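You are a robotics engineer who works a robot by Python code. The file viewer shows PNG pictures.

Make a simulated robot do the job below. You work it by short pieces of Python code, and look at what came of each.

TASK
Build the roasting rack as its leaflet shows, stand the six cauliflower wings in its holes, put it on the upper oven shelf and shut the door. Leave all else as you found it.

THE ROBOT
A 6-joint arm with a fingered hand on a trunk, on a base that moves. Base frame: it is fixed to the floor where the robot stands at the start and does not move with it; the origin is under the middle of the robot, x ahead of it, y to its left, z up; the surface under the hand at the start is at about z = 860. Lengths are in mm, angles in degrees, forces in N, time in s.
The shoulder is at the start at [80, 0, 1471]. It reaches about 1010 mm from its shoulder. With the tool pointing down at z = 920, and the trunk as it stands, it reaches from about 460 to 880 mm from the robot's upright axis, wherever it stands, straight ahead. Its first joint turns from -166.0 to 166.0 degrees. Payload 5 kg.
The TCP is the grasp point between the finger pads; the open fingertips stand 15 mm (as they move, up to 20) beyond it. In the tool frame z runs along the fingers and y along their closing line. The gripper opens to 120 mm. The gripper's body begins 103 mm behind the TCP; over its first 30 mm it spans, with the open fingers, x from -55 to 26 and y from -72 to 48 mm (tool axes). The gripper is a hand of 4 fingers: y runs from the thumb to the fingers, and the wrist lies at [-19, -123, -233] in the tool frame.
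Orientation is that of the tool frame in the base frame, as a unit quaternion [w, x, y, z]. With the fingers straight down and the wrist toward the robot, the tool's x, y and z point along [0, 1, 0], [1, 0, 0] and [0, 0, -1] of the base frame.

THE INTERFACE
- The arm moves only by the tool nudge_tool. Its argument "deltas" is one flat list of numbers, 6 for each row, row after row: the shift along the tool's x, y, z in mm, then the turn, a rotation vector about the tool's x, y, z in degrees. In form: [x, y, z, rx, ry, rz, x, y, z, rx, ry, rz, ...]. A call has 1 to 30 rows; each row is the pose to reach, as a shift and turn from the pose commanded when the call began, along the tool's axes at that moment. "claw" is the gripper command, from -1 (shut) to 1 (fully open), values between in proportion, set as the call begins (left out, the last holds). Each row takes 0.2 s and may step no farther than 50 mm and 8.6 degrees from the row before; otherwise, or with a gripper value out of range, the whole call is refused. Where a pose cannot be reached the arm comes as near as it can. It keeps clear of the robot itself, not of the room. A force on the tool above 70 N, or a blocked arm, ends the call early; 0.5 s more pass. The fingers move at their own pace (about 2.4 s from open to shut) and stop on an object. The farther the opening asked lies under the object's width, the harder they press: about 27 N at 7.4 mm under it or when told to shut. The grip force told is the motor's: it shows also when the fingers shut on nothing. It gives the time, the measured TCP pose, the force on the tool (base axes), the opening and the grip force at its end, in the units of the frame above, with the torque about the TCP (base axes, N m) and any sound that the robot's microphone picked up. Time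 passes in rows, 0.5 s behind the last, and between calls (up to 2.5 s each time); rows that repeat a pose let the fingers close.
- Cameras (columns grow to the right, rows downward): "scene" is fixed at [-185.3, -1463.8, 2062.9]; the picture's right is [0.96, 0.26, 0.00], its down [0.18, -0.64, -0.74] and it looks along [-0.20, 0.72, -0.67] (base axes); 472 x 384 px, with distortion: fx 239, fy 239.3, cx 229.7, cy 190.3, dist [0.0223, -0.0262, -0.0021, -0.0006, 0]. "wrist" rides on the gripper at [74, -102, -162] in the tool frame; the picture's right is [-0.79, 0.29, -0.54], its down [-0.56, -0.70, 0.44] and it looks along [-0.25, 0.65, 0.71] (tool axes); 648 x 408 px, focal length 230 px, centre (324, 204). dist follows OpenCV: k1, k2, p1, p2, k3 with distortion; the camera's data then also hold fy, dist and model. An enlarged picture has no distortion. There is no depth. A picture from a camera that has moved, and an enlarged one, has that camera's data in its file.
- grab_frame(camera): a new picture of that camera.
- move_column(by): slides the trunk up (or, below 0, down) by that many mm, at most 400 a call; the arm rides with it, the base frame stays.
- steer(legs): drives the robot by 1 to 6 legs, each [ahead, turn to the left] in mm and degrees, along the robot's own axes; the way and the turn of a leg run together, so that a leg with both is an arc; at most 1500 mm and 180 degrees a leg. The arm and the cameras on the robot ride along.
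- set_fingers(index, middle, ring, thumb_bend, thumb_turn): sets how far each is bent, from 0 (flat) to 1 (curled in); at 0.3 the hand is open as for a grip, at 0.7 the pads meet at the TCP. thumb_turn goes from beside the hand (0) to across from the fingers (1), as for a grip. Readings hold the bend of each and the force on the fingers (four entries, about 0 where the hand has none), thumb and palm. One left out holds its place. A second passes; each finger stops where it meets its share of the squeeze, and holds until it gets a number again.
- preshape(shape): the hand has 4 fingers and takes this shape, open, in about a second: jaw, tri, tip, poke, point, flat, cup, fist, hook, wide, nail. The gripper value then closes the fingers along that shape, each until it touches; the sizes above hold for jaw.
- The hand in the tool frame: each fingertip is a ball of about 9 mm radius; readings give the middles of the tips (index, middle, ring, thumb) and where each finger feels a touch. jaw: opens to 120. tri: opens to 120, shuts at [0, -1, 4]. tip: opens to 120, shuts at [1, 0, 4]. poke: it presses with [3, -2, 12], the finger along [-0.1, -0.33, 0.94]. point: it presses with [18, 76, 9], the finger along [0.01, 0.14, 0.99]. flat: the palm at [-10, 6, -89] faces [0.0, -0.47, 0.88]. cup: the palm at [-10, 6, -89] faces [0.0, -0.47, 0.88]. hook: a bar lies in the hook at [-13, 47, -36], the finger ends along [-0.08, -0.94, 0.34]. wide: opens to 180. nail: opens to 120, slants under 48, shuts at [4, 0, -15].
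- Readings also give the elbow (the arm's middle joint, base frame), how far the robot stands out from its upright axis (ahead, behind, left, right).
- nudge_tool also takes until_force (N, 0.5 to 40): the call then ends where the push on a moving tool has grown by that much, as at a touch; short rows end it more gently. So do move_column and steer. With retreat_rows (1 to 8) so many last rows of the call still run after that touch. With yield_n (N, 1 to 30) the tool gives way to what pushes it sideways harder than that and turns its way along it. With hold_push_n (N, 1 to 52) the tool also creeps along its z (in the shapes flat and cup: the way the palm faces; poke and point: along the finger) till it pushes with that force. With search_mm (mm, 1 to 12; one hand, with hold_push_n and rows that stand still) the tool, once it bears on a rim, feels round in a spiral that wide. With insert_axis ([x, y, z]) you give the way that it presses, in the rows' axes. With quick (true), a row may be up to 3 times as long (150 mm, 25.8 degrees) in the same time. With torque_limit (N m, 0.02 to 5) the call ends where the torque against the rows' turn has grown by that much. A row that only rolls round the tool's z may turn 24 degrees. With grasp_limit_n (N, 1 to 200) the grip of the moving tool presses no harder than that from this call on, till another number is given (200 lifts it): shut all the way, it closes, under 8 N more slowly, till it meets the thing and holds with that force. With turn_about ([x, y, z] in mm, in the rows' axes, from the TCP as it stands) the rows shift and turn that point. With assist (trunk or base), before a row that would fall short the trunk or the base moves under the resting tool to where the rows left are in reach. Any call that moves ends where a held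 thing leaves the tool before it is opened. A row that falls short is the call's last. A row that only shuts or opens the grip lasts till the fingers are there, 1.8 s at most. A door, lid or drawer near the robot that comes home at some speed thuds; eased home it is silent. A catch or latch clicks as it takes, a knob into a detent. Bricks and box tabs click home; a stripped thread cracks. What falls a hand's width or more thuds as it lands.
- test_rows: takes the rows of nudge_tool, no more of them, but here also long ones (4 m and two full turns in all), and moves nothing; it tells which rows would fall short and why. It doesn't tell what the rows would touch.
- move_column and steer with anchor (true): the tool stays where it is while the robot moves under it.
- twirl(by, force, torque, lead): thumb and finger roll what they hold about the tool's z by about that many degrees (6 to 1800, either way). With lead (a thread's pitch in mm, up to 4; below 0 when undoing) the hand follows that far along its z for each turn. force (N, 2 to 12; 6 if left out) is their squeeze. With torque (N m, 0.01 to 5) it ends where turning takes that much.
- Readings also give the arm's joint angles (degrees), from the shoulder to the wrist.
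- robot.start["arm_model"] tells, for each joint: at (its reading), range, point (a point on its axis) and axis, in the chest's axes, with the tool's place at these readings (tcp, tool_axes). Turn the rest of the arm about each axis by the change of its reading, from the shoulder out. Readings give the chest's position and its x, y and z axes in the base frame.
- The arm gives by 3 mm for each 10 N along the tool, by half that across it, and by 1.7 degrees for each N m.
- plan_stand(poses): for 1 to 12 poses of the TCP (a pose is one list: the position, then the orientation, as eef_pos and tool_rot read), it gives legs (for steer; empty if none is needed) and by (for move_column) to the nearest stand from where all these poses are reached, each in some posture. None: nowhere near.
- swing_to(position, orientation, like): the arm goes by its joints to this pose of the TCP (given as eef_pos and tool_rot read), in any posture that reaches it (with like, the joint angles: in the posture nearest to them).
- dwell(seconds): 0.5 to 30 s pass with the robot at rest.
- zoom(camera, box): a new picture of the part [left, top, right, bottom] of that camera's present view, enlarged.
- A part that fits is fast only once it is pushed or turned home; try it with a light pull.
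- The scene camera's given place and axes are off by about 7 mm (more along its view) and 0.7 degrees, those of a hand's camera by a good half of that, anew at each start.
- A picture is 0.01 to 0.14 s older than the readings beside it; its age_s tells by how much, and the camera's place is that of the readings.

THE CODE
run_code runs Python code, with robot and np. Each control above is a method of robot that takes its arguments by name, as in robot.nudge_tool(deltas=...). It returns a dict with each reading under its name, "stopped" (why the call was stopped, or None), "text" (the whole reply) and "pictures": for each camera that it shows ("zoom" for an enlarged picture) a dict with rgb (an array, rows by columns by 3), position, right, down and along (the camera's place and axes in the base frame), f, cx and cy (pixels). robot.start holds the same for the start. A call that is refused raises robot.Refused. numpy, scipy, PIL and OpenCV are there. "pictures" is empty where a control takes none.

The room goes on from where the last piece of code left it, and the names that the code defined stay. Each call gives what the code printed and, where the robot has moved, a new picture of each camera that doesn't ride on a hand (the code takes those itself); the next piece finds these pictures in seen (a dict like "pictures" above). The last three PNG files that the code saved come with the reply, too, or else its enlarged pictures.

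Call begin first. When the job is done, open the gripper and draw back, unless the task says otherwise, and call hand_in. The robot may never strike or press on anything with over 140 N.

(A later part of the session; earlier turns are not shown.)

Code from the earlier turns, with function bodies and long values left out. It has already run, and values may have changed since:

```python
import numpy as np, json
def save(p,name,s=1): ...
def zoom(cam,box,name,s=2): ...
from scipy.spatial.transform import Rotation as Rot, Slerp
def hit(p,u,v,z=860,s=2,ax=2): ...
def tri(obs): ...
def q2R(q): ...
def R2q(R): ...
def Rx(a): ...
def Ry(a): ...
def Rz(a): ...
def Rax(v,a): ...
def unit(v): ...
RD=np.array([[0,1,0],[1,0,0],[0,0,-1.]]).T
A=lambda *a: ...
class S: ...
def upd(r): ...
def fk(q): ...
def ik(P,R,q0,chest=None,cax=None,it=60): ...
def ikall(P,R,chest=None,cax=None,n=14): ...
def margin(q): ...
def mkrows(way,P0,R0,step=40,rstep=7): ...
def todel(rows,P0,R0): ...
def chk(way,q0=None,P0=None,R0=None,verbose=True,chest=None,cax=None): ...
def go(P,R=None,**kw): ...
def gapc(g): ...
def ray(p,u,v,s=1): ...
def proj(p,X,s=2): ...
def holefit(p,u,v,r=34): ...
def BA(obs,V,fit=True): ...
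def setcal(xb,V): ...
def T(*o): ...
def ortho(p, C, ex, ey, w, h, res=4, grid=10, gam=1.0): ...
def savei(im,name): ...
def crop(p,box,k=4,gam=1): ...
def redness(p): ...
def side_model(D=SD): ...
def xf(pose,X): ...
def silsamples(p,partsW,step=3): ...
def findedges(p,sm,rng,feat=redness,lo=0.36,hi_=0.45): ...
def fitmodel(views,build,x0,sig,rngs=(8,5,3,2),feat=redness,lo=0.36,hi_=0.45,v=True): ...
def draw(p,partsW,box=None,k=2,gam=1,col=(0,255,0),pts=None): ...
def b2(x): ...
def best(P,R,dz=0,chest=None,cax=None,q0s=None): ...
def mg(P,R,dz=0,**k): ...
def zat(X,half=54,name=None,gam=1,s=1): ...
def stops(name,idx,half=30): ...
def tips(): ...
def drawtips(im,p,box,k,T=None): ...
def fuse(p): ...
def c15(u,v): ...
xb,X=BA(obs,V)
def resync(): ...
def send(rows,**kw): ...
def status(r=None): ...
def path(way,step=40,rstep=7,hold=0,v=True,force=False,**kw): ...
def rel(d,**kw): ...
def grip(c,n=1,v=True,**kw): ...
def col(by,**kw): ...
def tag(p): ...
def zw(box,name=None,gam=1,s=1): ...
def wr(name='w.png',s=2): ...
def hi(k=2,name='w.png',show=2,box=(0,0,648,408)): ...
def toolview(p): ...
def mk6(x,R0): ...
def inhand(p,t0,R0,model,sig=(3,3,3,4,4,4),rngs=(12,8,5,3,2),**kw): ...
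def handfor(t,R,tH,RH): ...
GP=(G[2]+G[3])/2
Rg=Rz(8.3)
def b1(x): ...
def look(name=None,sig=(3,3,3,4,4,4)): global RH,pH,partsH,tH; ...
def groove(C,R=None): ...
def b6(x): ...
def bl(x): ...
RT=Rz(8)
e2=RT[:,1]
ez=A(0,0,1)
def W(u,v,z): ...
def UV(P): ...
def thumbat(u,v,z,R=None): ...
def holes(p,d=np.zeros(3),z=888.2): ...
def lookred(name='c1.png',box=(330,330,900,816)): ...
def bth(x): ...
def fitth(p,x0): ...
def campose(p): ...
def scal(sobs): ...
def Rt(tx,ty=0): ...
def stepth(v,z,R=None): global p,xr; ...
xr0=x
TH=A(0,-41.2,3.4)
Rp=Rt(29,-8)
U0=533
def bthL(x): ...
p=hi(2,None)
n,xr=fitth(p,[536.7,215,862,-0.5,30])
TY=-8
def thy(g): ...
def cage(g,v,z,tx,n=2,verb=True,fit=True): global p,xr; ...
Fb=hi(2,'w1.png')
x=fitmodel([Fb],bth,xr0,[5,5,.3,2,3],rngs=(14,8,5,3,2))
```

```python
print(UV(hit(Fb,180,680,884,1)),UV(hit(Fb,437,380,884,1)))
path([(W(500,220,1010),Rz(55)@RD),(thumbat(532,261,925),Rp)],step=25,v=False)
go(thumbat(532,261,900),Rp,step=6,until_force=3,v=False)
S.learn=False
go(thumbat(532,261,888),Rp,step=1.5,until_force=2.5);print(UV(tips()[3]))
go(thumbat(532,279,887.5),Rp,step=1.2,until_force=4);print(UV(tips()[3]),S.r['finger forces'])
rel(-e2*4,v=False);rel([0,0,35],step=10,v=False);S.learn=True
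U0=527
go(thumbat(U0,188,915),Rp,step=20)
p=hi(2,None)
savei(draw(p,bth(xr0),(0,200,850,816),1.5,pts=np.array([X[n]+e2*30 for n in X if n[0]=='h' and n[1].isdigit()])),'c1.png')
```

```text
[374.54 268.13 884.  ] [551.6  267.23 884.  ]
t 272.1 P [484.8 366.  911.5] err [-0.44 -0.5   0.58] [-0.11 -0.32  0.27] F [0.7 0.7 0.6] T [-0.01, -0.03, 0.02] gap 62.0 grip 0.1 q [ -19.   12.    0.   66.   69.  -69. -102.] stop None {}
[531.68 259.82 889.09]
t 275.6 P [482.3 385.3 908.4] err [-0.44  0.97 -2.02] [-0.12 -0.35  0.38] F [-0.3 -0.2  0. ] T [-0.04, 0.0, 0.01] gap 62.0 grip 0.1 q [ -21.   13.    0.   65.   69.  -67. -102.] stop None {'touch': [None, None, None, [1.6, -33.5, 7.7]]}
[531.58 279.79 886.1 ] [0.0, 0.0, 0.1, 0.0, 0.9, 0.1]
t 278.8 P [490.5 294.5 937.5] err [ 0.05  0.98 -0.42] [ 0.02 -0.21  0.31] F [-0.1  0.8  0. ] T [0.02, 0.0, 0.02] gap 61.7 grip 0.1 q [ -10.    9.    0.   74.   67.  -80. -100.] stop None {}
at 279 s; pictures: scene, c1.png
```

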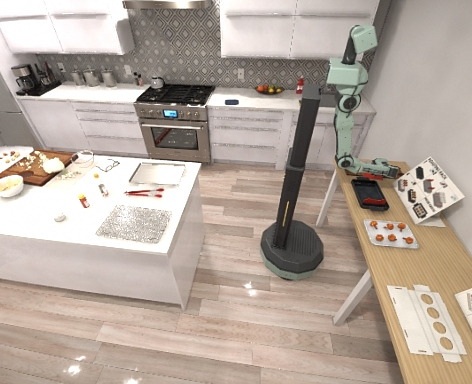

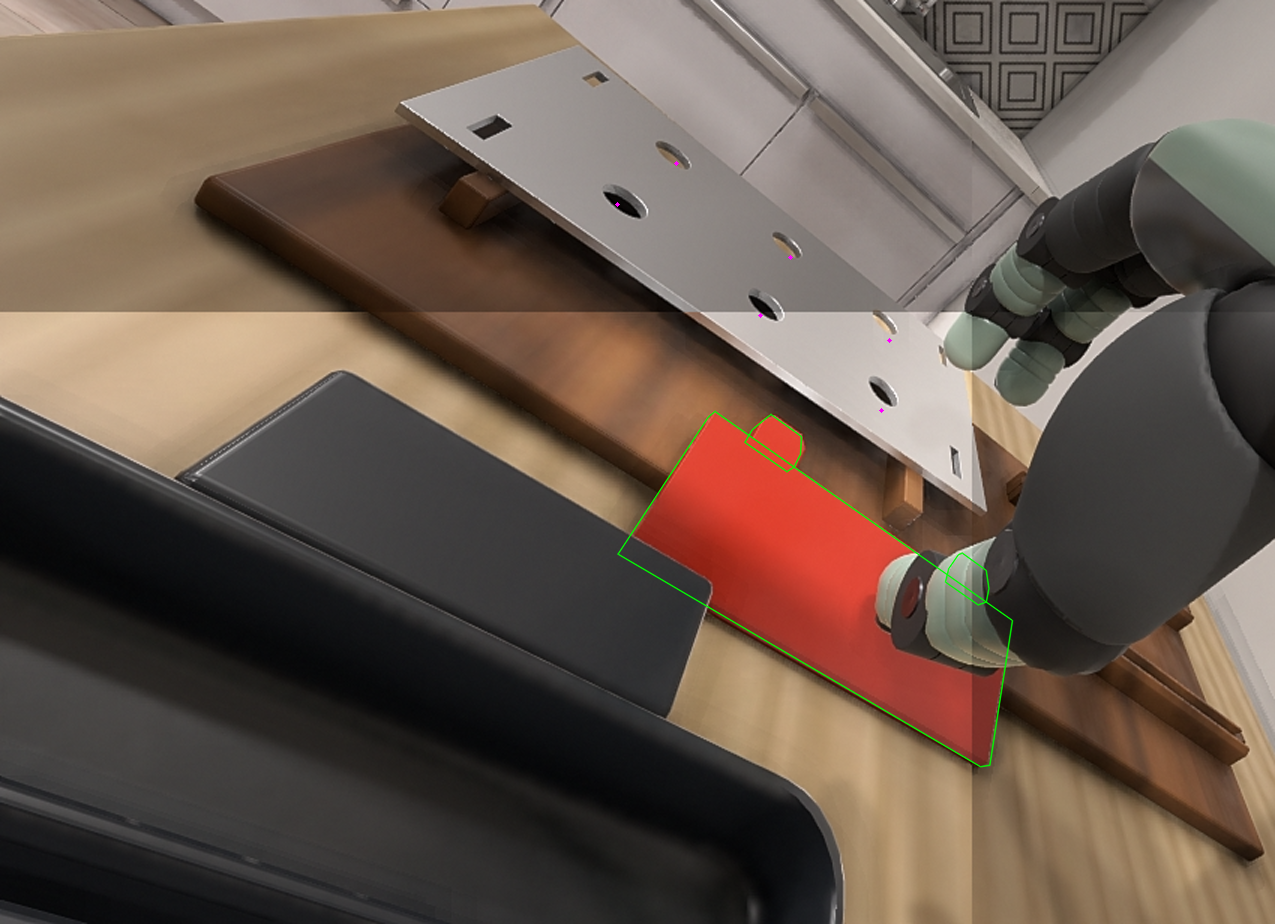

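```python
go(thumbat(U0,189,879),Rp,step=6,until_force=3,v=False)
S.learn=False
go(thumbat(U0,189,869),Rp,step=0.8,until_force=1.8,v=False)
zt=UV(S.Pc+S.Rc@TH)[2];print(zt,UV(tips()[3]))
zt=float(np.clip(zt,871.8,873.2))
go(thumbat(U0,205,zt-0.2),Rp,step=1,until_force=5,v=False)
go(thumbat(U0,213,zt+0.2),Rp,step=0.6,until_force=4,hold=2,v=False)
S.g=62;xr=A(538.5,215.5,862.1,0,43)
cage(62,214.5,zt+0.8,28)
cage(57,214.5,zt+0.6,26,fit=False);cage(52,214.5,zt+0.6,24,fit=False);cage(47,214.5,zt+0.6,23,fit=False);cage(43,214.5,zt+0.6,20,fit=False)
cage(39,214.5,zt+0.6,18)
savei(drawtips(draw(p,bth(xr),(250,300,850,750),2),p,(250,300),2),'c1.png')
```

```text
872.8651006107707 [527.71 189.44 873.44]
g 62 gap 61.7 thumb [526.97 213.25 873.17] idx [516.31 286.61 908.97] mid [537.56 285.24 911.19] ff [0.1, 0.0, 0.0, 0.0, 1.3] F [ 0.1 -1.7  0.6] None fit 57 [538.66 216.51 862.23   0.31  44.5 ]
g 57 gap 56.9 thumb [525.72 213.3  873.4 ] idx [515.92 282.76 904.58] mid [537.68 282.15 907.92] ff [0.1, 0.1, 0.1, 0.0, 1.3] F [ 0.1 -0.9  1.2] None
g 52 gap 52.7 thumb [526.26 211.96 873.32] idx [514.8  278.64 901.24] mid [536.35 277.45 903.55] ff [0.0, 0.2, 0.0, 0.1, 1.6] F [ 0.  -0.9  0.6] None
g 47 gap 44.4 thumb [526.27 213.33 872.38] idx [514.77 275.69 896.43] mid [536.92 274.65 900.41] ff [0.0, 0.1, 0.0, 0.1, 1.9] F [-0.  -0.8  0.8] None
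g 43 gap 42.4 thumb [526.21 213.56 874.24] idx [516.5  272.54 891.74] mid [537.71 271.92 894.56] ff [0.0, 0.1, 0.1, 0.1, 0.6] F [-0.2 -0.5  0.2] None
g 39 gap 38.9 thumb [526.5  213.03 874.53] idx [514.81 268.73 890.44] mid [537.32 268.35 891.01] ff [0.0, 0.0, 0.0, 0.0, 0.5] F [-0.1 -0.6  0.6] None fit 62 [537.42 213.04 862.21   0.47  35.52]
at 296 s; pictures: scene, c1.png
```

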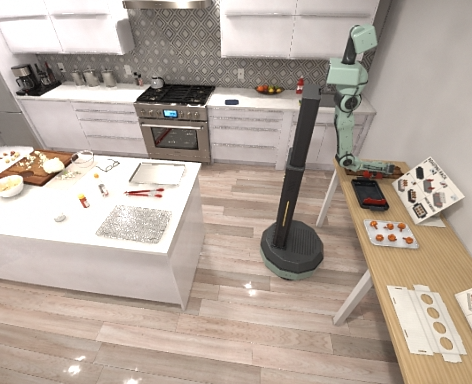

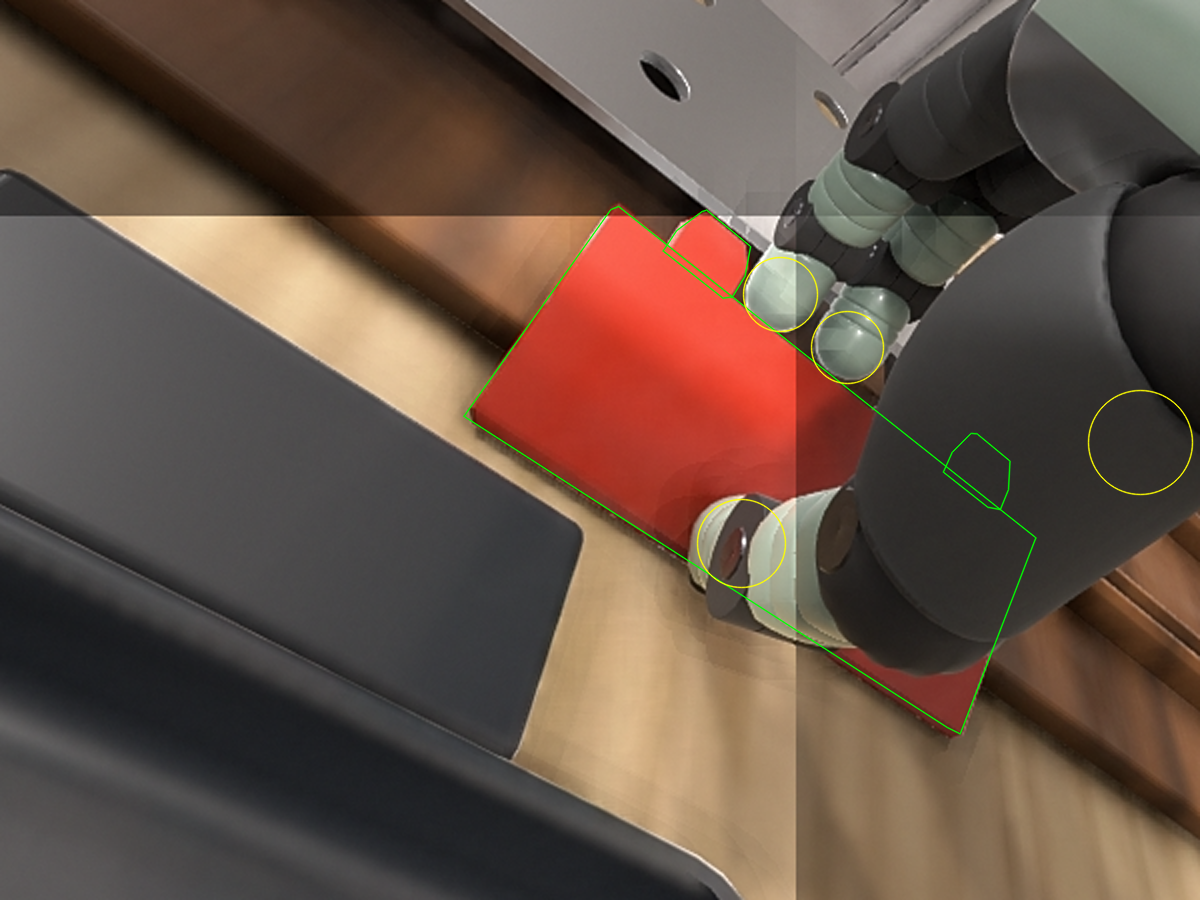

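```python
cage(39,216.5,872.6,17,fit=False)
cage(39,218,872.6,16)
print(S.r.get('touch'))
savei(drawtips(draw(p,bth(xr),(250,300,850,750),2),p,(250,300),2),'c1.png')
```

```text
g 39 gap 40.2 thumb [526.46 213.9  872.7 ] idx [514.61 270.67 888.44] mid [537.83 271.2  890.18] ff [0.0, 0.0, 0.1, 0.1, 3.2] F [ 0.2 -1.6  2.4] None
g 39 gap 38.8 thumb [524.92 214.74 872.8 ] idx [513.66 271.58 887.54] mid [536.88 272.12 889.24] ff [0.1, 0.0, 0.0, 0.0, 4.1] F [-0.1 -2.7  2.1] None fit 92 [536.69 216.6  862.37   0.38  41.12]
[None, None, None, [1.5, -28.0, 11.7]]
at 298 s; pictures: scene, c1.png
```

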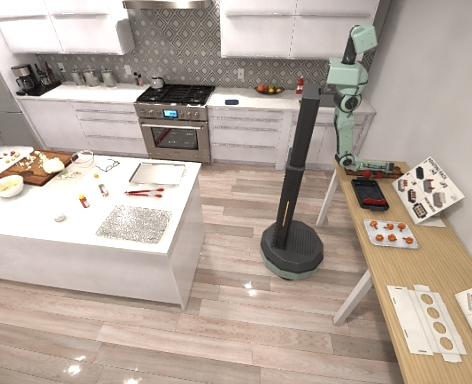

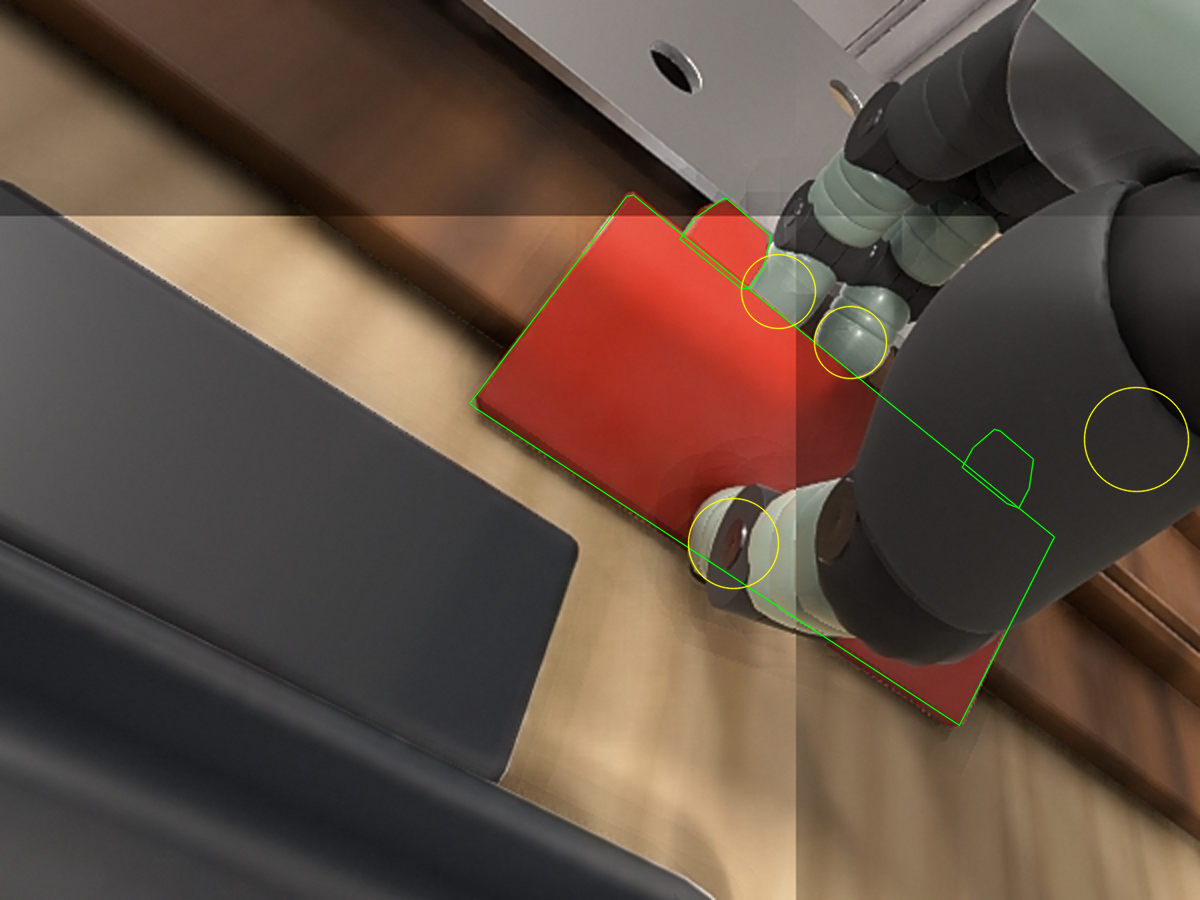

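```python
cage(35,217.5,872.6,16,fit=False)
cage(31,217,872.6,16.5,fit=False)
cage(27,216.5,872.6,18)
print(S.r.get('touch'))
savei(drawtips(draw(p,bth(xr),(250,300,850,750),2),p,(250,300),2),'c1.png')
```

```text
g 35 gap 36.4 thumb [525.75 216.76 872.91] idx [514.63 270.61 886.43] mid [537.   270.54 887.51] ff [0.1, 0.1, 0.0, 0.0, 1.7] F [ 0.  -2.2  1.4] None
g 31 gap 30.3 thumb [528.13 216.95 873.79] idx [516.2  265.68 885.28] mid [536.84 265.88 888.84] ff [0.0, 0.1, 0.0, 0.0, 1.5] F [-0.1 -1.   1.7] None
g 27 gap 22.1 thumb [526.69 221.41 878.31] idx [516.03 255.43 885.22] mid [536.97 255.32 889.45] ff [0.5, 0.1, 0.0, 0.0, 2.9] F [ 0.1 -1.8  1.6] None fit 73 [536.07 220.99 864.86  -0.5   60.57]
[[13.1, 19.8, -15.2], None, None, [0.7, -9.9, 7.8]]
at 301 s; pictures: scene, c1.png
```

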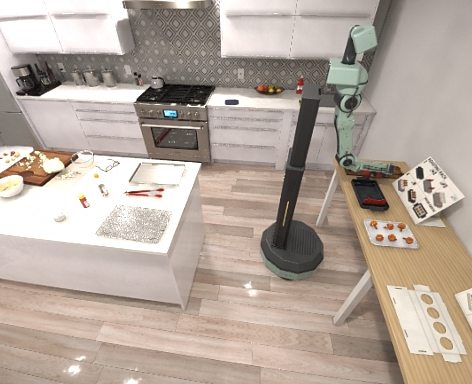

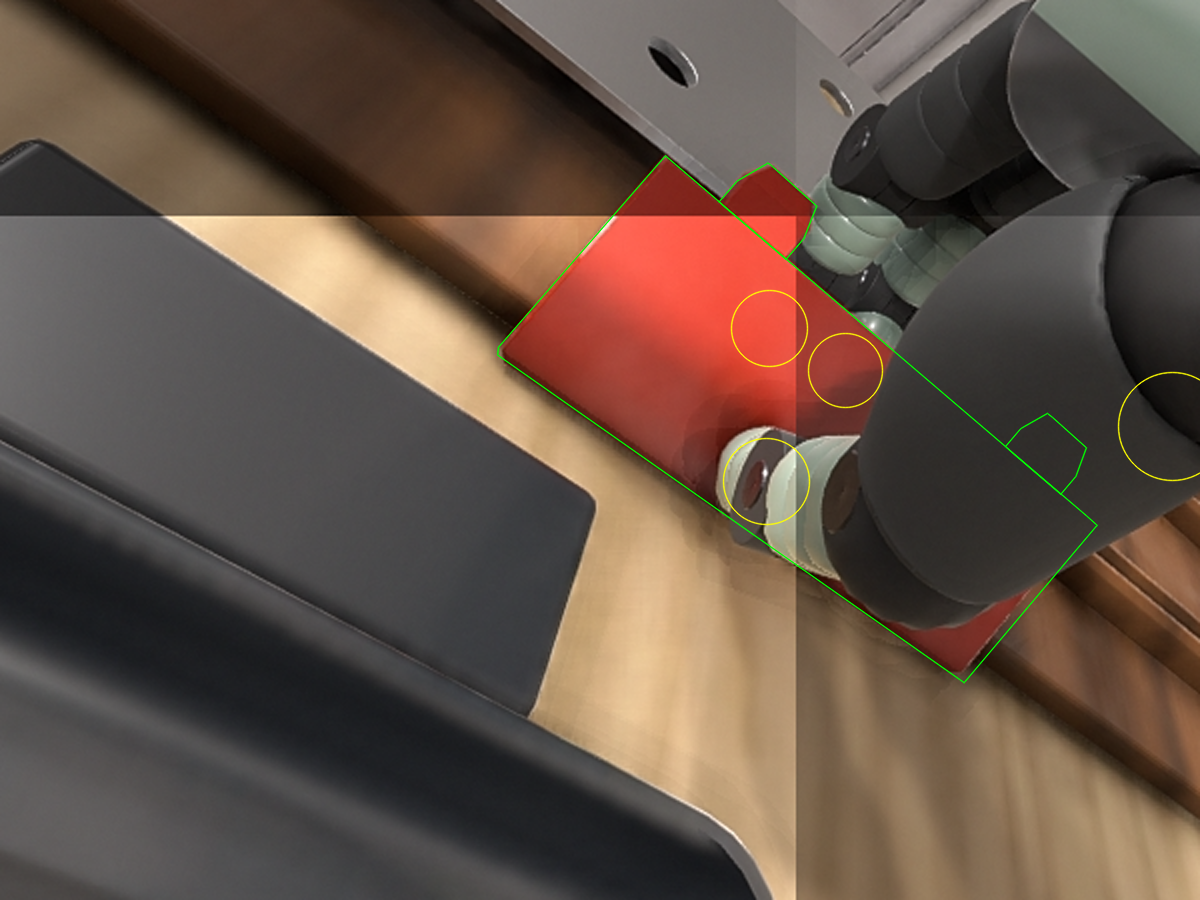

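```python
def cageF(g,vf,zf,tx,**k):
    D=-thy(g)+np.interp(g,[4,8,14,24,40,62],[9,13,16.5,21.2,28.3,40])
    cage(g,vf-D*np.cos(np.radians(tx)),zf-D*np.sin(np.radians(tx)),tx,**k)
cageF(27,254,888.5,17,fit=False)
cageF(22,249,890,14)
cageF(18,244,892,10)
print(S.r.get('touch'))
savei(drawtips(draw(p,bth(xr),(250,300,850,750),2),p,(250,300),2),'c1.png')
```

```text
Traceback (most recent call last):
  File "code71", line 4, in <module>
    cageF(27,254,888.5,17,fit=False)
    ~~~~~^^^^^^^^^^^^^^^^^^^^^^^^^^^
  File "code71", line 3, in cageF
    cage(g,vf-D*np.cos(np.radians(tx)),zf-D*np.sin(np.radians(tx)),tx,**k)
    ~~~~^^^^^^^^^^^^^^^^^^^^^^^^^^^^^^^^^^^^^^^^^^^^^^^^^^^^^^^^^^^^^^^^^^
  File "code64", line 10, in cage
    s='g %g gap %.1f thumb %s idx %s mid %s ff %s F %s %s'%(g,r['finger_gap'],T[3],T[0],T[1],r['finger forces'][:5],UV(r['mean force']).round(1),r['stopped'])
                                                                                                                       ~^^^^^^^^^^^^^^
KeyError: 'mean force'
at 302 s; pictures: scene
```

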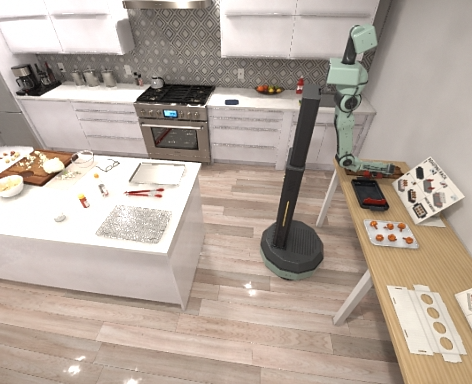

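```python
print(S.r['text']);print([UV(t) for t in tips()])
p=hi(2,None)
savei(drawtips(draw(p,bth(xr),(250,300,850,750),2),p,(250,300),2),'c1.png')
```

```text
t: 302.3
eef_pos: [488.7, 303.9, 884.2]
tool_rot: [0.055, -0.058, 0.985, 0.155]
ft_force: [0.0, 0.3, 0.1]
wrist_torque: [-0.02, 0.03, 0.01]
finger_gap: 28.4
grip_force: 0.1
shape: tri
bend: [0.62, 0.61, 0.95, 0.61, 1.0]
finger forces: [0.1, 0.3, 0.1, 0.2, 0.3, 0.0]
fingertips: [[10.8, 21.7, 4.2], [-10.4, 22.4, 6.2], [-33.0, -8.3, -66.1], [0.0, -23.1, 2.7]]
touch: [-, [-11.5, 21.4, -4.7], -, -]
joint angles: [-15.5, 10.0, 0.0, 71.3, 55.7, -72.7, -97.6]
elbow: [185.1, 27.0, 1162.7]
joints allow a turn about the tool's z of: [70.0, -100.0]
trunk travel left (down, up): [-835.0, 5.0]
robot x, y, heading: [2.3, 4.6, 0.0]
stands out: [544.0, 296.0, 362.0, 338.0]
chest position: [-0.9, 0.4, 1556.0]
chest axes: [[1.0, 0.0001, -0.0001], [-0.0001, 1.0, -0.0002], [0.0001, 0.0002, 1.0]]
stopped in row 4: the held thing left the tool; the commanded pose is now the measured one
[array([516.13, 255.33, 885.35]), array([537.41, 255.71, 886.34]), array([550.16, 204.09, 948.41]), array([526.56, 211.68, 874.74])]
at 302 s; pictures: c1.png
```

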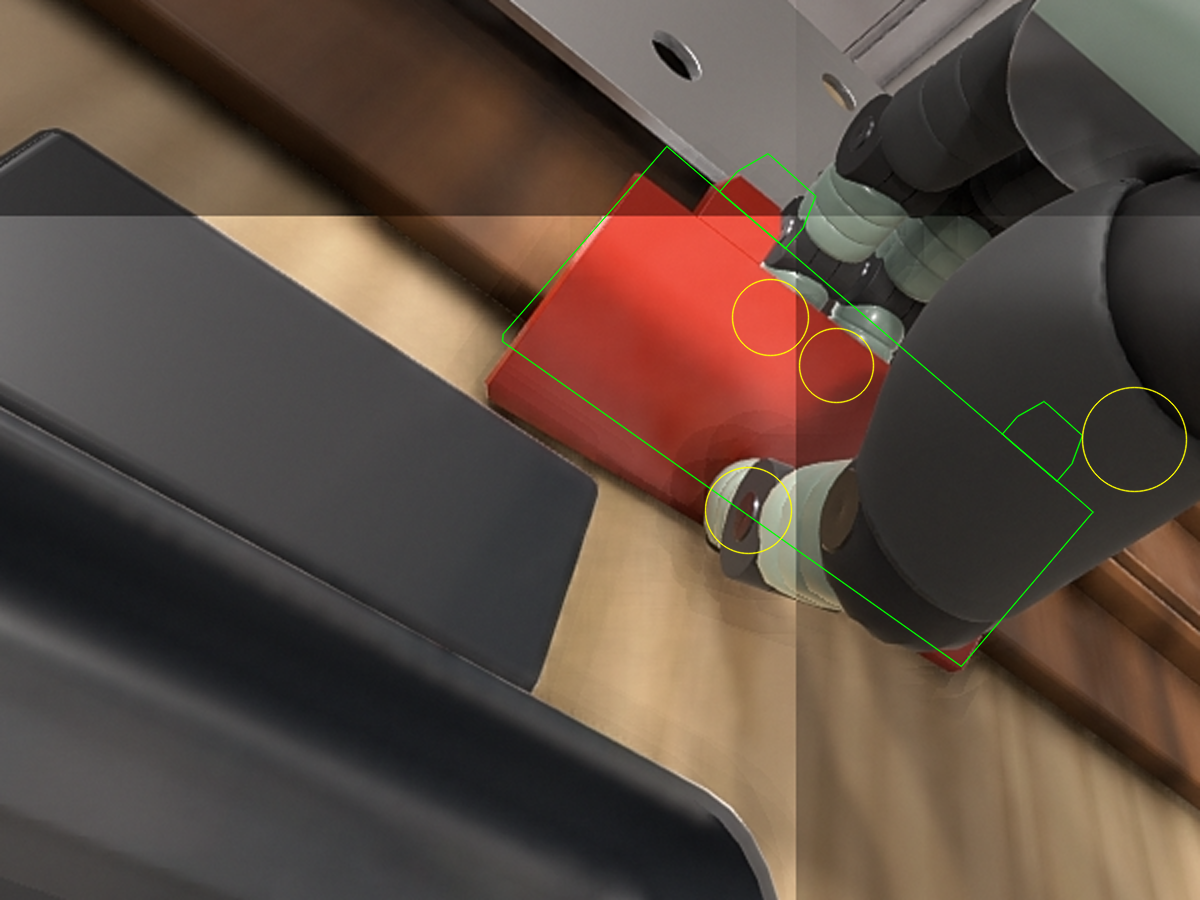

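```python
def fitred(p,x0,ds=(-8,0,8,16),dy=(0,),dv=(0,)):
    bestx=None
    for d in ds:
      for y in dy:
        for vv in dv:
            try: x=fitmodel([p],bth,x0+A(0,vv,0,y,d),[1,3,.3,3,8],rngs=(14,7,3,2),v=False)
            except Exception: continue
            m=len(findedges(p,silsamples(p,bth(x)),1.5))
            if bestx is None or m>bestx[0]: bestx=(m,x)
    return bestx
def cage(g,v,z,tx,n=2,fit=True):
    global xr,p
    R=Rt(tx,TY);P=W(U0,v,z)-R@A(0,thy(g),3.5)
    rows=mkrows([(P,R)],S.Pc,S.Rc,2,2);rows+=[rows[-1]]*n
    kw={} if g==S.g else dict(claw=float(gapc(g)))
    S.g=g
    r=send(rows,**kw);T=[UV(t) for t in tips()]
    s='g %g gap %.1f thumb %s idx %s mid %s ff %s F %s %s'%(g,r['finger_gap'],T[3],T[0],T[1],r['finger forces'][:5],UV(r.get('mean force',S.F)).round(1),r['stopped'])
    if fit:
        p=hi(2,None);b=fitred(p,xr,dy=(-3,0,3));xr=b[1];s+=' fit %d %s'%b
    print(s)
m,xr=fitred(p,A(536,216,862,4,48),ds=(-5,0,5),dy=(-2,2));print(m,xr)
cageF(27,251,888.5,17,fit=False)
cageF(27,246,890,16)
savei(drawtips(draw(p,bth(xr),(250,300,850,750),2),p,(250,300),2),'c1.png')
```

```text
84 [538.01 216.29 862.26   2.71  48.42]
g 27 gap 28.4 thumb [526.26 207.01 876.24] idx [515.64 250.73 886.32] mid [536.9  251.17 887.56] ff [0.1, 0.3, 0.0, 0.0, 0.1] F [ 0.   0.1 -0.4] None
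g 27 gap 28.4 thumb [527.63 201.93 879.08] idx [517.08 245.8  888.53] mid [538.35 246.24 889.65] ff [0.0, 0.4, 0.1, 0.0, 0.0] F [-0.4  0.3 -0.1] None fit 82 [538.95 207.34 862.38   1.12  47.28]
at 305 s; pictures: scene, c1.png
```

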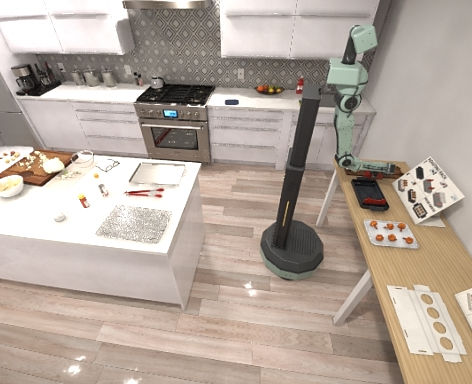

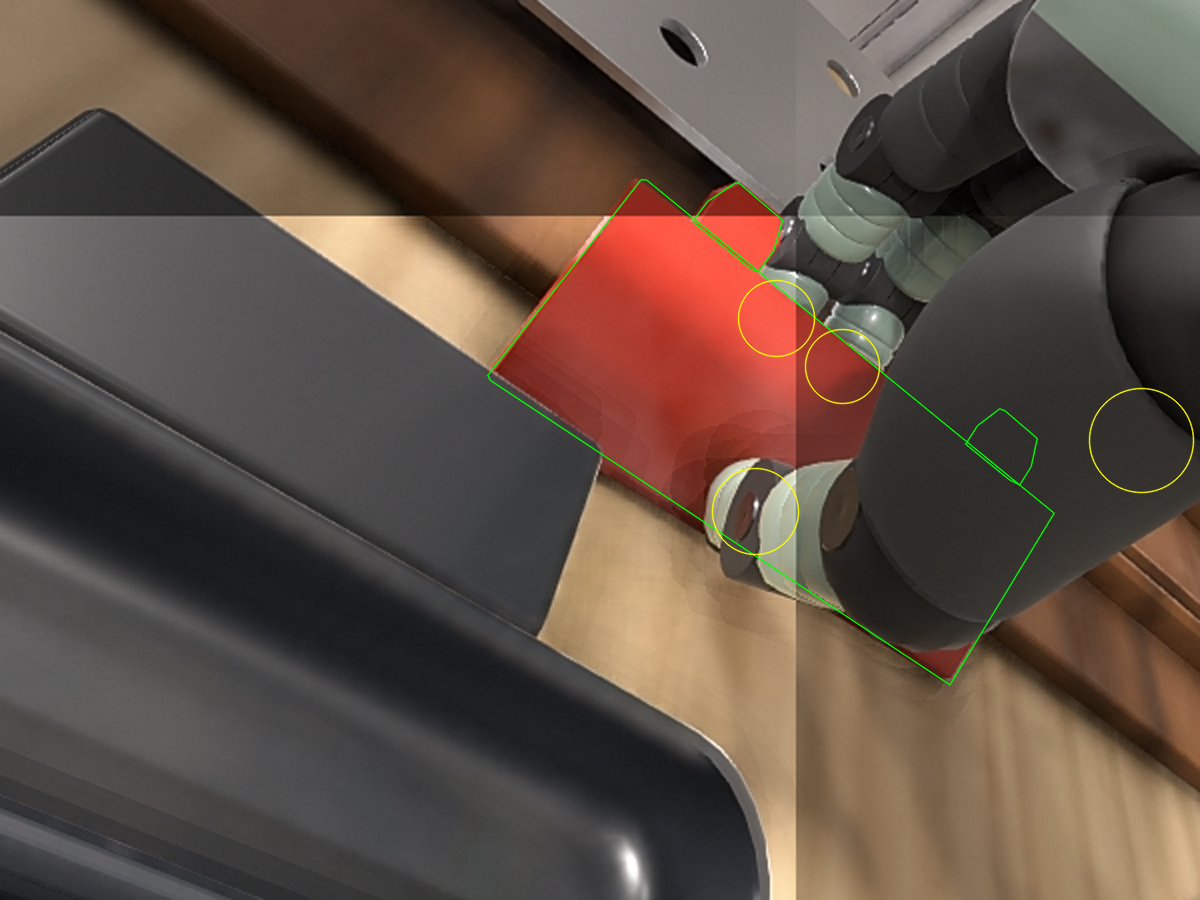

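```python
cage(27,201.5,873.5,22,fit=False)
cage(23,200,873.5,27,fit=True)
savei(drawtips(draw(p,bth(xr),(250,300,850,750),2),p,(250,300),2),'c1.png');print(S.r.get('touch'))
```

```text
g 27 gap 27.2 thumb [526.12 201.02 874.52] idx [515.66 244.49 889.59] mid [537.33 244.32 892.13] ff [0.0, 0.6, 0.1, 0.0, 1.4] F [-0.1 -0.1  1.2] None
g 23 gap 23.3 thumb [527.99 199.63 875.88] idx [516.13 238.21 891.47] mid [539.64 238.11 894.73] ff [0.0, 0.0, 0.0, 0.0, 0.1] F [0.4 0.3 0.1] stopped in row 5: the held thing left the tool; the commanded pose is now the measured one fit 99 [537.69 218.14 863.86  -5.75  82.65]
None
at 308 s; pictures: scene, c1.png
```

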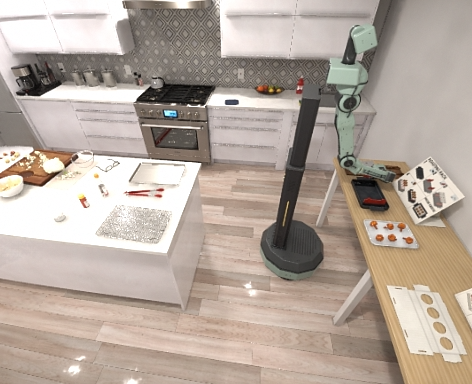

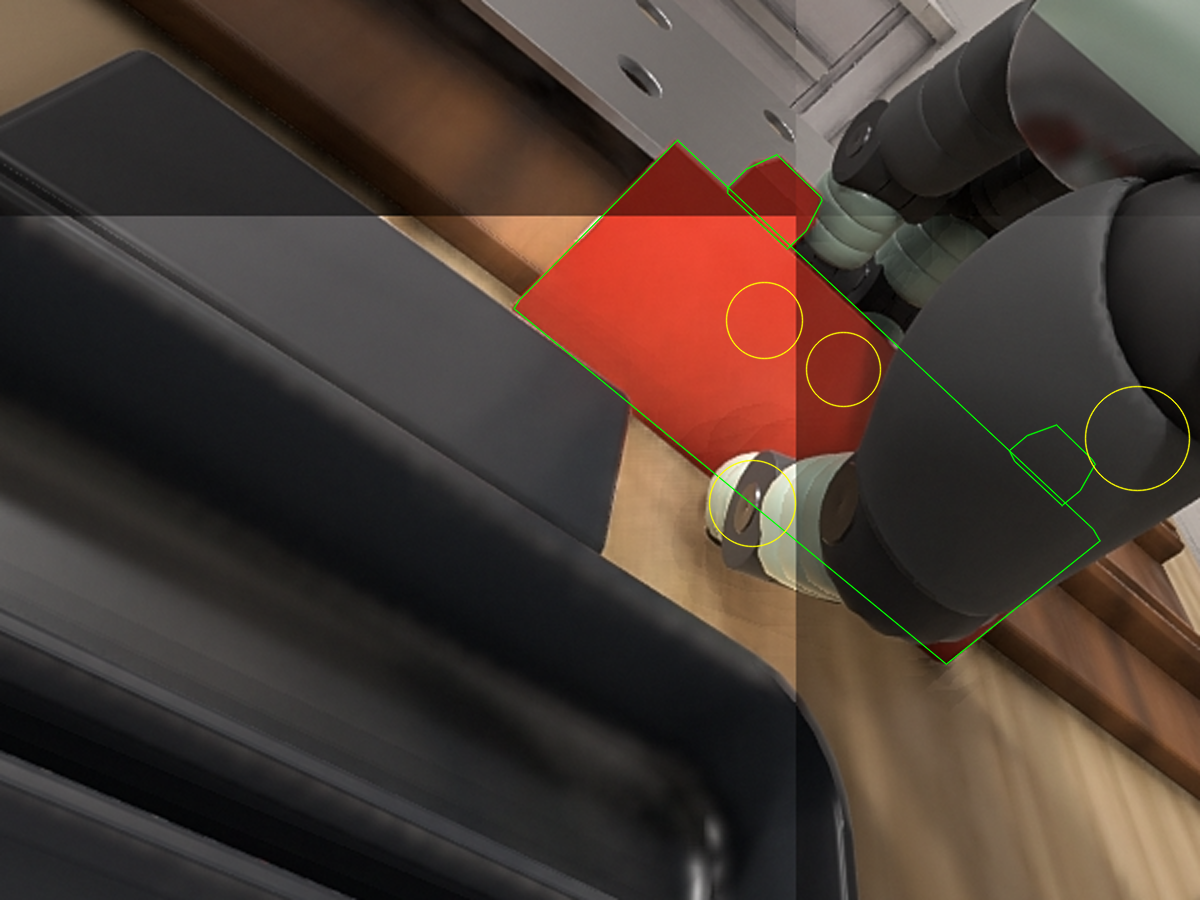

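```python
r=upd(robot.dwell(seconds=1));print(r['finger forces'],r.get('touch'),r['finger_gap'],[UV(t) for t in tips()])
p=hi(2,None,box=(162,150,486,354));zs=dict(zoom('scene',[360,160,396,189],'z1.png',2))
x=fitmodel([p],bth,xr,[3,3,3,3,8]);print(x)
x=fitmodel([p],bth,[538,220,861,-5,90],[3,3,3,3,.01],rngs=(14,8,5,3,2));print(x);xr=x
savei(drawtips(draw(p,bth(x),k=1),p,(0,0),1),'c1.png');savei(draw(zs,bth(x),k=2),'z1.png')
```

```text
[0.1, 0.0, 0.1, 0.1, 0.0, 0.0] None 23.4 [array([516.62, 239.66, 891.49]), array([539.64, 238.11, 894.73]), array([550.73, 178.22, 947.06]), array([527.99, 199.63, 875.88])]
n 105 med 0.71
[537.41 217.49 864.34  -5.57  84.88]
n 90 med 0.79
[536.86 217.45 865.58  -5.46  90.  ]
at 309 s; pictures: scene, c1.png, z1.png
```

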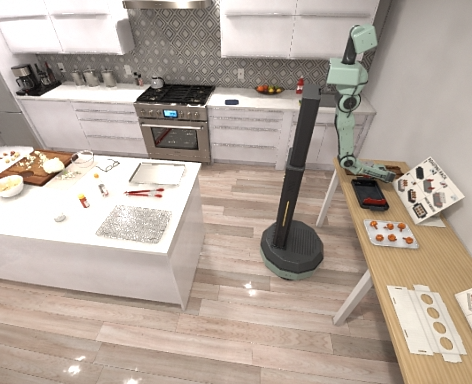

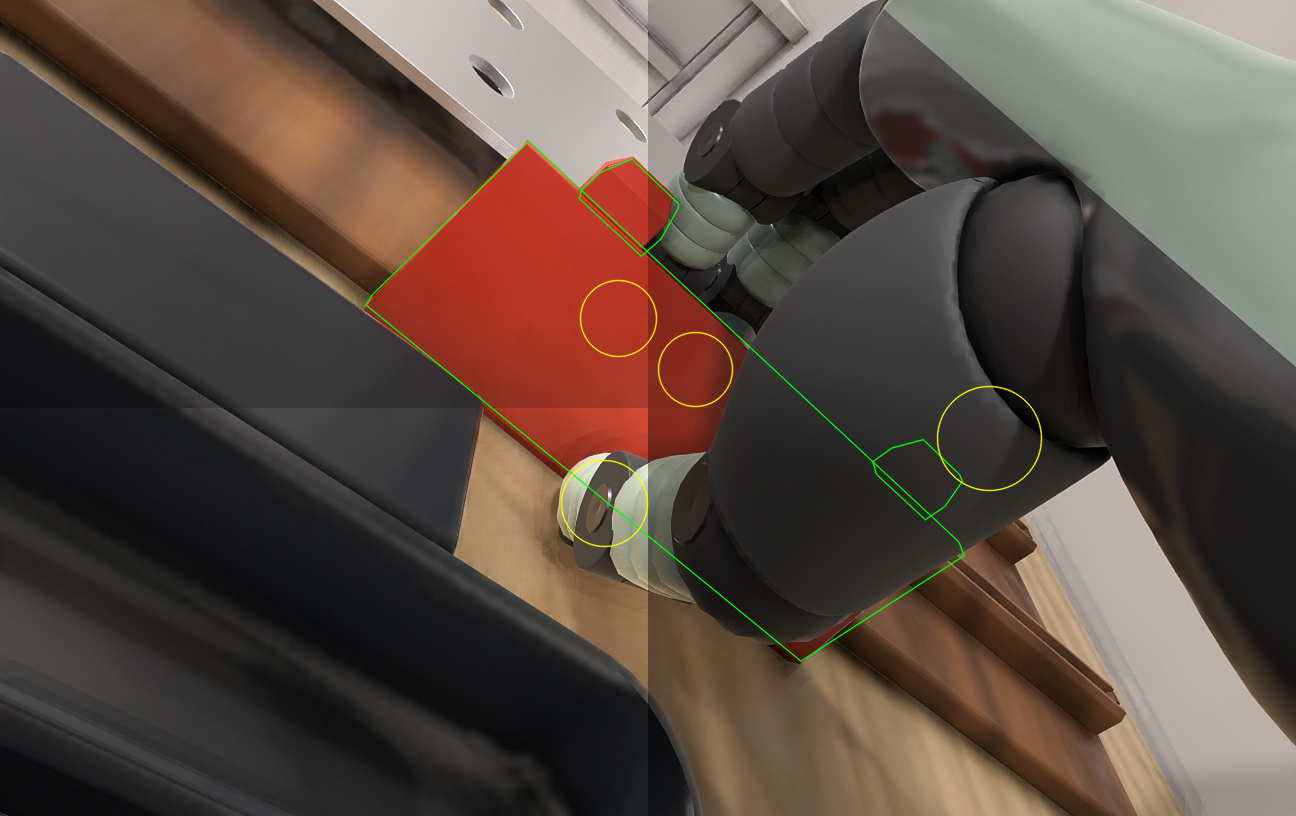

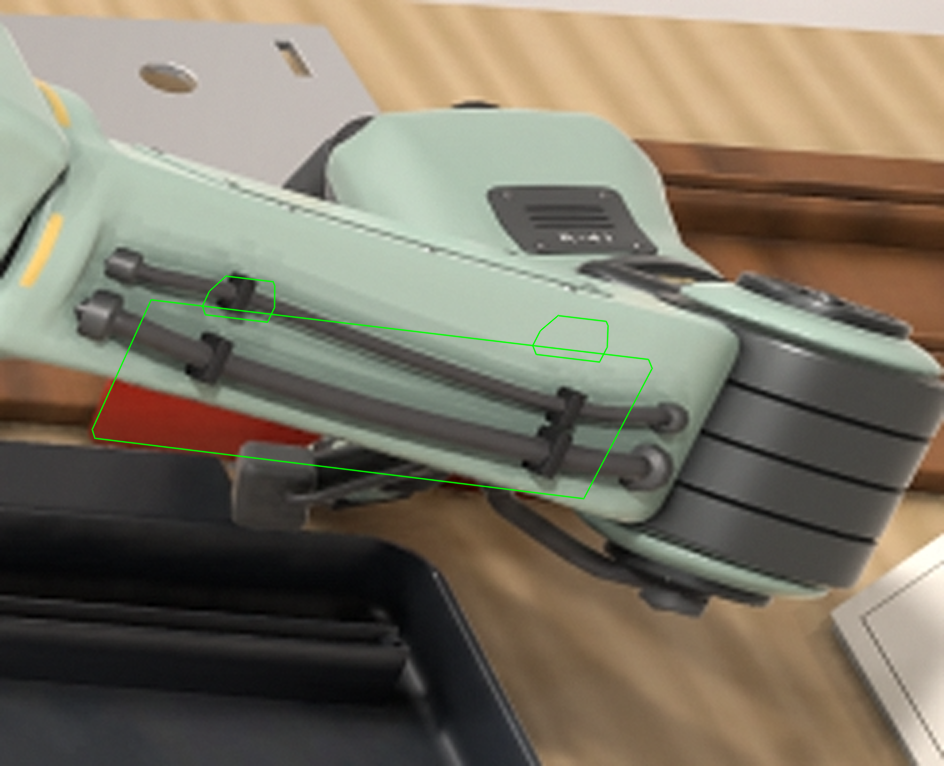

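```python
S.learn=True
Rq=RT@Rz(-5.5+90)@RD@Ry(-15)
Cq=W(537.5,218.5,861+34)
Pq=Cq-Rq@A(0,0,3)
grip(gapc(28),n=1,v=False)
go(Pq+A(0,0,2),Rq,step=3,rstep=3,until_force=2.5,hold=1)
print([UV(t) for t in tips()],S.r['finger forces'])
p2=hi(2,None,box=(162,150,486,354))
x=fitmodel([p2],bth,[537.5,218.5,861.5,-5.5,90],[3,3,3,3,.01],rngs=(14,8,5,3,2));print(x)
x=fitmodel([p,p2],bth,x,[3,3,3,3,.01],rngs=(8,5,3,2));print(x);xr=x
savei(drawtips(draw(p2,bth(x),k=1),p2,(0,0),1),'c1.png')
```

```text
t 311.6 P [501.7 291.4 899.7] err [ 0.62  0.25 -0.2 ] [0.01 0.17 0.05] F [ 0.3  0.9 -0.3] T [-0.06, 0.02, 0.0] gap 28.3 grip 0.0 q [-23.   6.   0.  86.  32. -68. -80.] stop None {}
[array([529.69, 243.08, 892.41]), array([552.78, 240.98, 897.42]), array([551.49, 209.04, 972.04]), array([535.35, 196.03, 896.42])] [0.0, 0.2, 0.0, 0.0, 0.1, 0.1]
n 43 med 0.38
[535.36 220.24 862.47  -5.68  90.  ]
n 126 med 0.76
[537.11 218.4  864.92  -5.9   90.  ]
at 312 s; pictures: scene, c1.png
```

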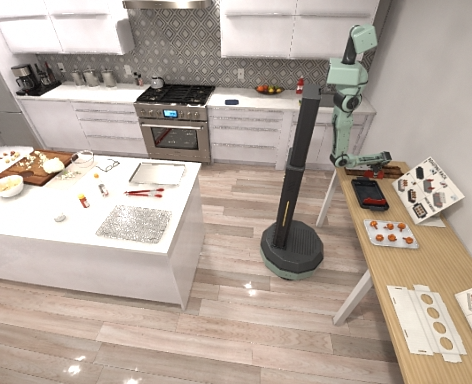

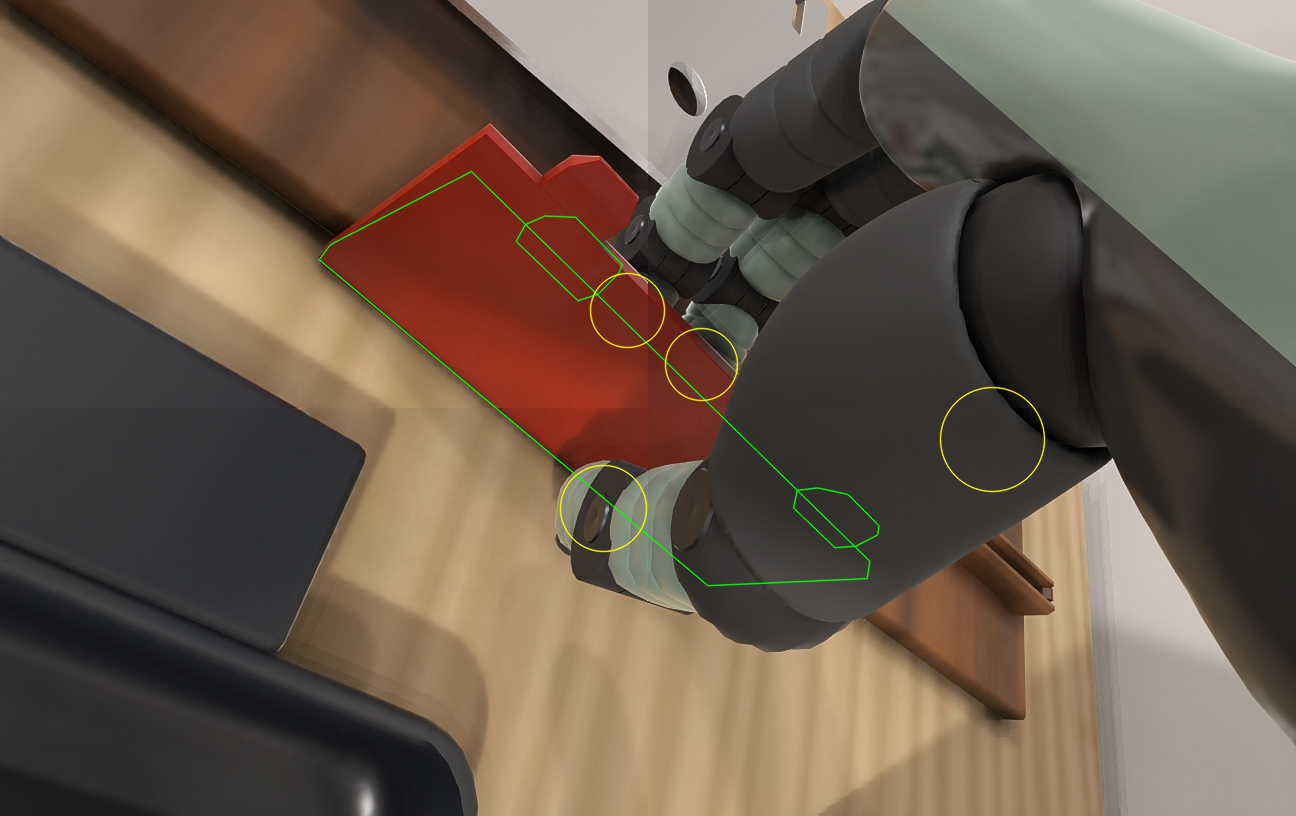

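```python
S.learn=False
rel(e2*2-ez*1,v=False)
grip(gapc(20),v=False);grip(gapc(13),v=False)
grip(-1,n=3,grasp_limit_n=16)
print(S.r['finger forces'],S.r['fingertips'])
R0=S.Rc.T@RT@Rz(-5.5);t0=S.Rc.T@(W(537,220.5,862)-S.Pc);tH,RH=t0,R0
look('c1.png',sig=(4,4,4,8,5,5))
```

```text
t 316.7 P [500.6 293.4 899.1] err [ 0.  -0.1  0. ] [ 0.   -0.11 -0.  ] F [ 0.  -0.3  0.3] T [0.01, -0.03, 0.04] gap 7.5 grip 15.7 q [-24.   6.   0.  86.  32. -68. -80.] stop None {'mean force': [-0.05, -0.28, 0.14], 'touch': [[10.8, 4.0, 2.4], [-11.8, 2.4, 2.5], None, [-0.5, -1.1, 3.6]]}
[4.5, 6.4, 0.0, 0.0, 11.3, 0.1] [[11.1, 10.8, 4.2], [-11.7, 9.8, 3.2], [-32.6, -7.4, -76.2], [1.7, -8.1, 1.2]]
n 120 med 0.24
316.7 pinch [ 1.08  2.27 31.83] rot [-6.69  0.67 -2.8 ] [4.5, 6.4, 0.0, 0.0, 11.3, 0.1] 15.7
at 317 s; pictures: scene, c1.png
```

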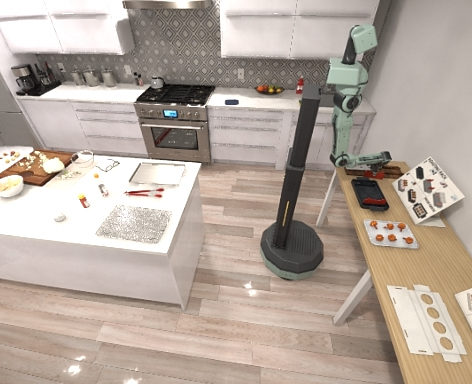

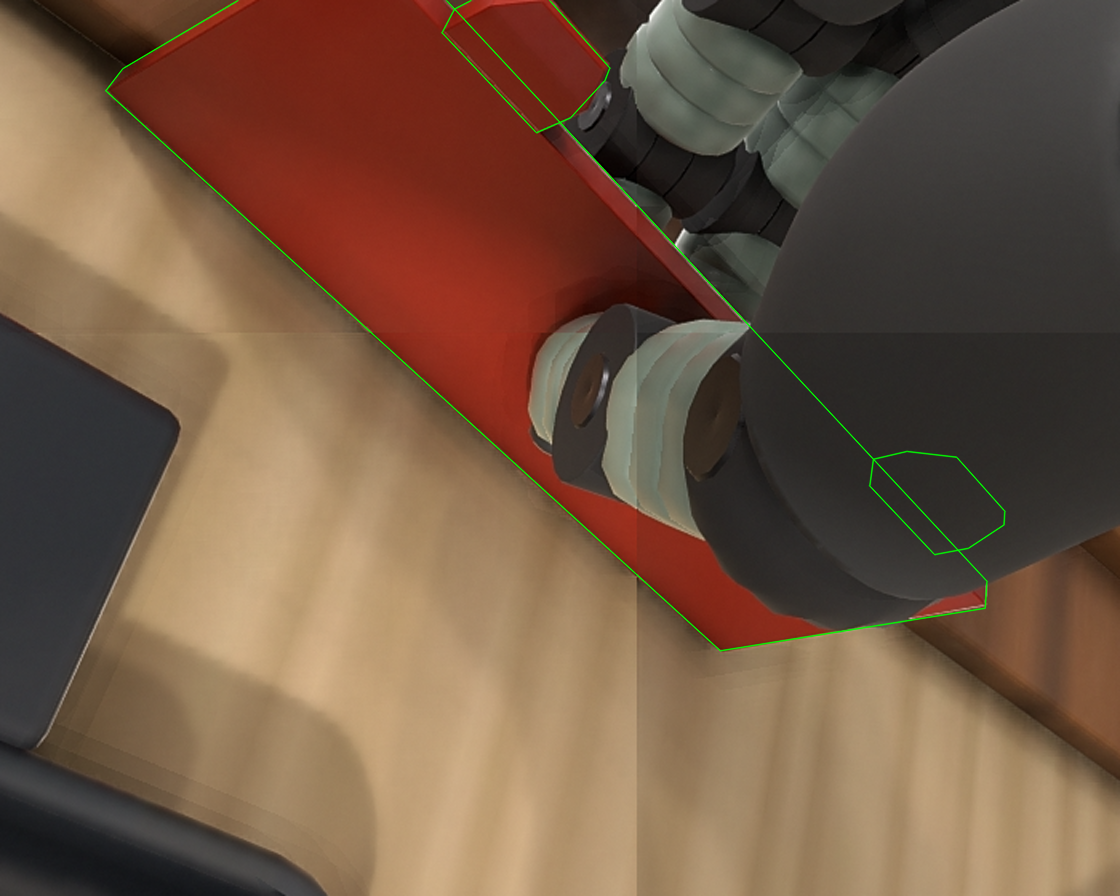

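```python
rel([0,0,5],step=2,v=False);look()
upd(robot.dwell(seconds=3));look()
S.learn=True
rel([0,0,38],step=6,v=False)
P,R=handfor(GP+A(-1,-0.3,20),Rg,tH,RH);go(P,R,step=12,v=False);look()
P2,R2=handfor(GP+A(-1,-0.3,8),Rg,tH,RH);print(chk([(P2,R2),(P2-A(0,0,35),R2)]))
go(P2,R2,step=4,hold=1);look()
p=pH
print('plate',p['P']+p['R']@tH-GP,np.degrees(Rot.from_matrix(Rg.T@p['R']@RH).as_rotvec()))
savei(draw(p,[q@p['R'].T+p['P'] for q in partsH]+groove(GP),(200,100,900,700),2,0.6),'c1.png')
```

```text
n 120 med 0.23
317.6 pinch [ 0.92  1.96 32.18] rot [-6.53  0.85 -3.3 ] [4.9, 6.1, 0.1, 0.1, 11.1, 0.0] 16.5
n 118 med 0.36
320.6 pinch [ 0.92  1.97 32.2 ] rot [-6.42  1.11 -3.37] [4.9, 6.1, 0.0, 0.0, 11.1, 0.0] 15.5
n 113 med 0.41
325.4 pinch [ 1.14  3.24 31.57] rot [-3.71  0.7  -5.48] [5.8, 5.7, 0.1, 0.1, 11.5, 0.1] 15.8
chk err 0.0 margin 26 jump 6 [  -4.47   -6.3     0.     96.91   42.8   -84.37 -106.14]
(0.005216060808913193, 26.31131402589756, np.float64(6.120234811442685), array([  -4.47,   -6.3 ,    0.  ,   96.91,   42.8 ,  -84.37, -106.14]))
t 326.5 P [422.5 170.6 925.4] err [ 1.15  0.66 -0.56] [-0.05 -0.26 -0.25] F [-0.1  0.  -2.2] T [-0.01, 0.01, -0.02] gap 7.3 grip 16.3 q [  -4.   -7.    0.  103.   42.  -88. -102.] stop None {'touch': [[11.9, 3.7, 3.4], [-11.6, 1.6, 2.8], None, [0.0, -0.3, 2.8]]}
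n 118 med 0.36
326.5 pinch [ 1.44  3.68 31.12] rot [-3.38  0.42 -5.73] [5.8, 5.7, 0.1, 0.0, 11.6, 0.0] 16.3
plate [-0.22 -0.08  8.08] [ 0.25 -0.49 -0.51]
at 327 s; pictures: scene, c1.png
```

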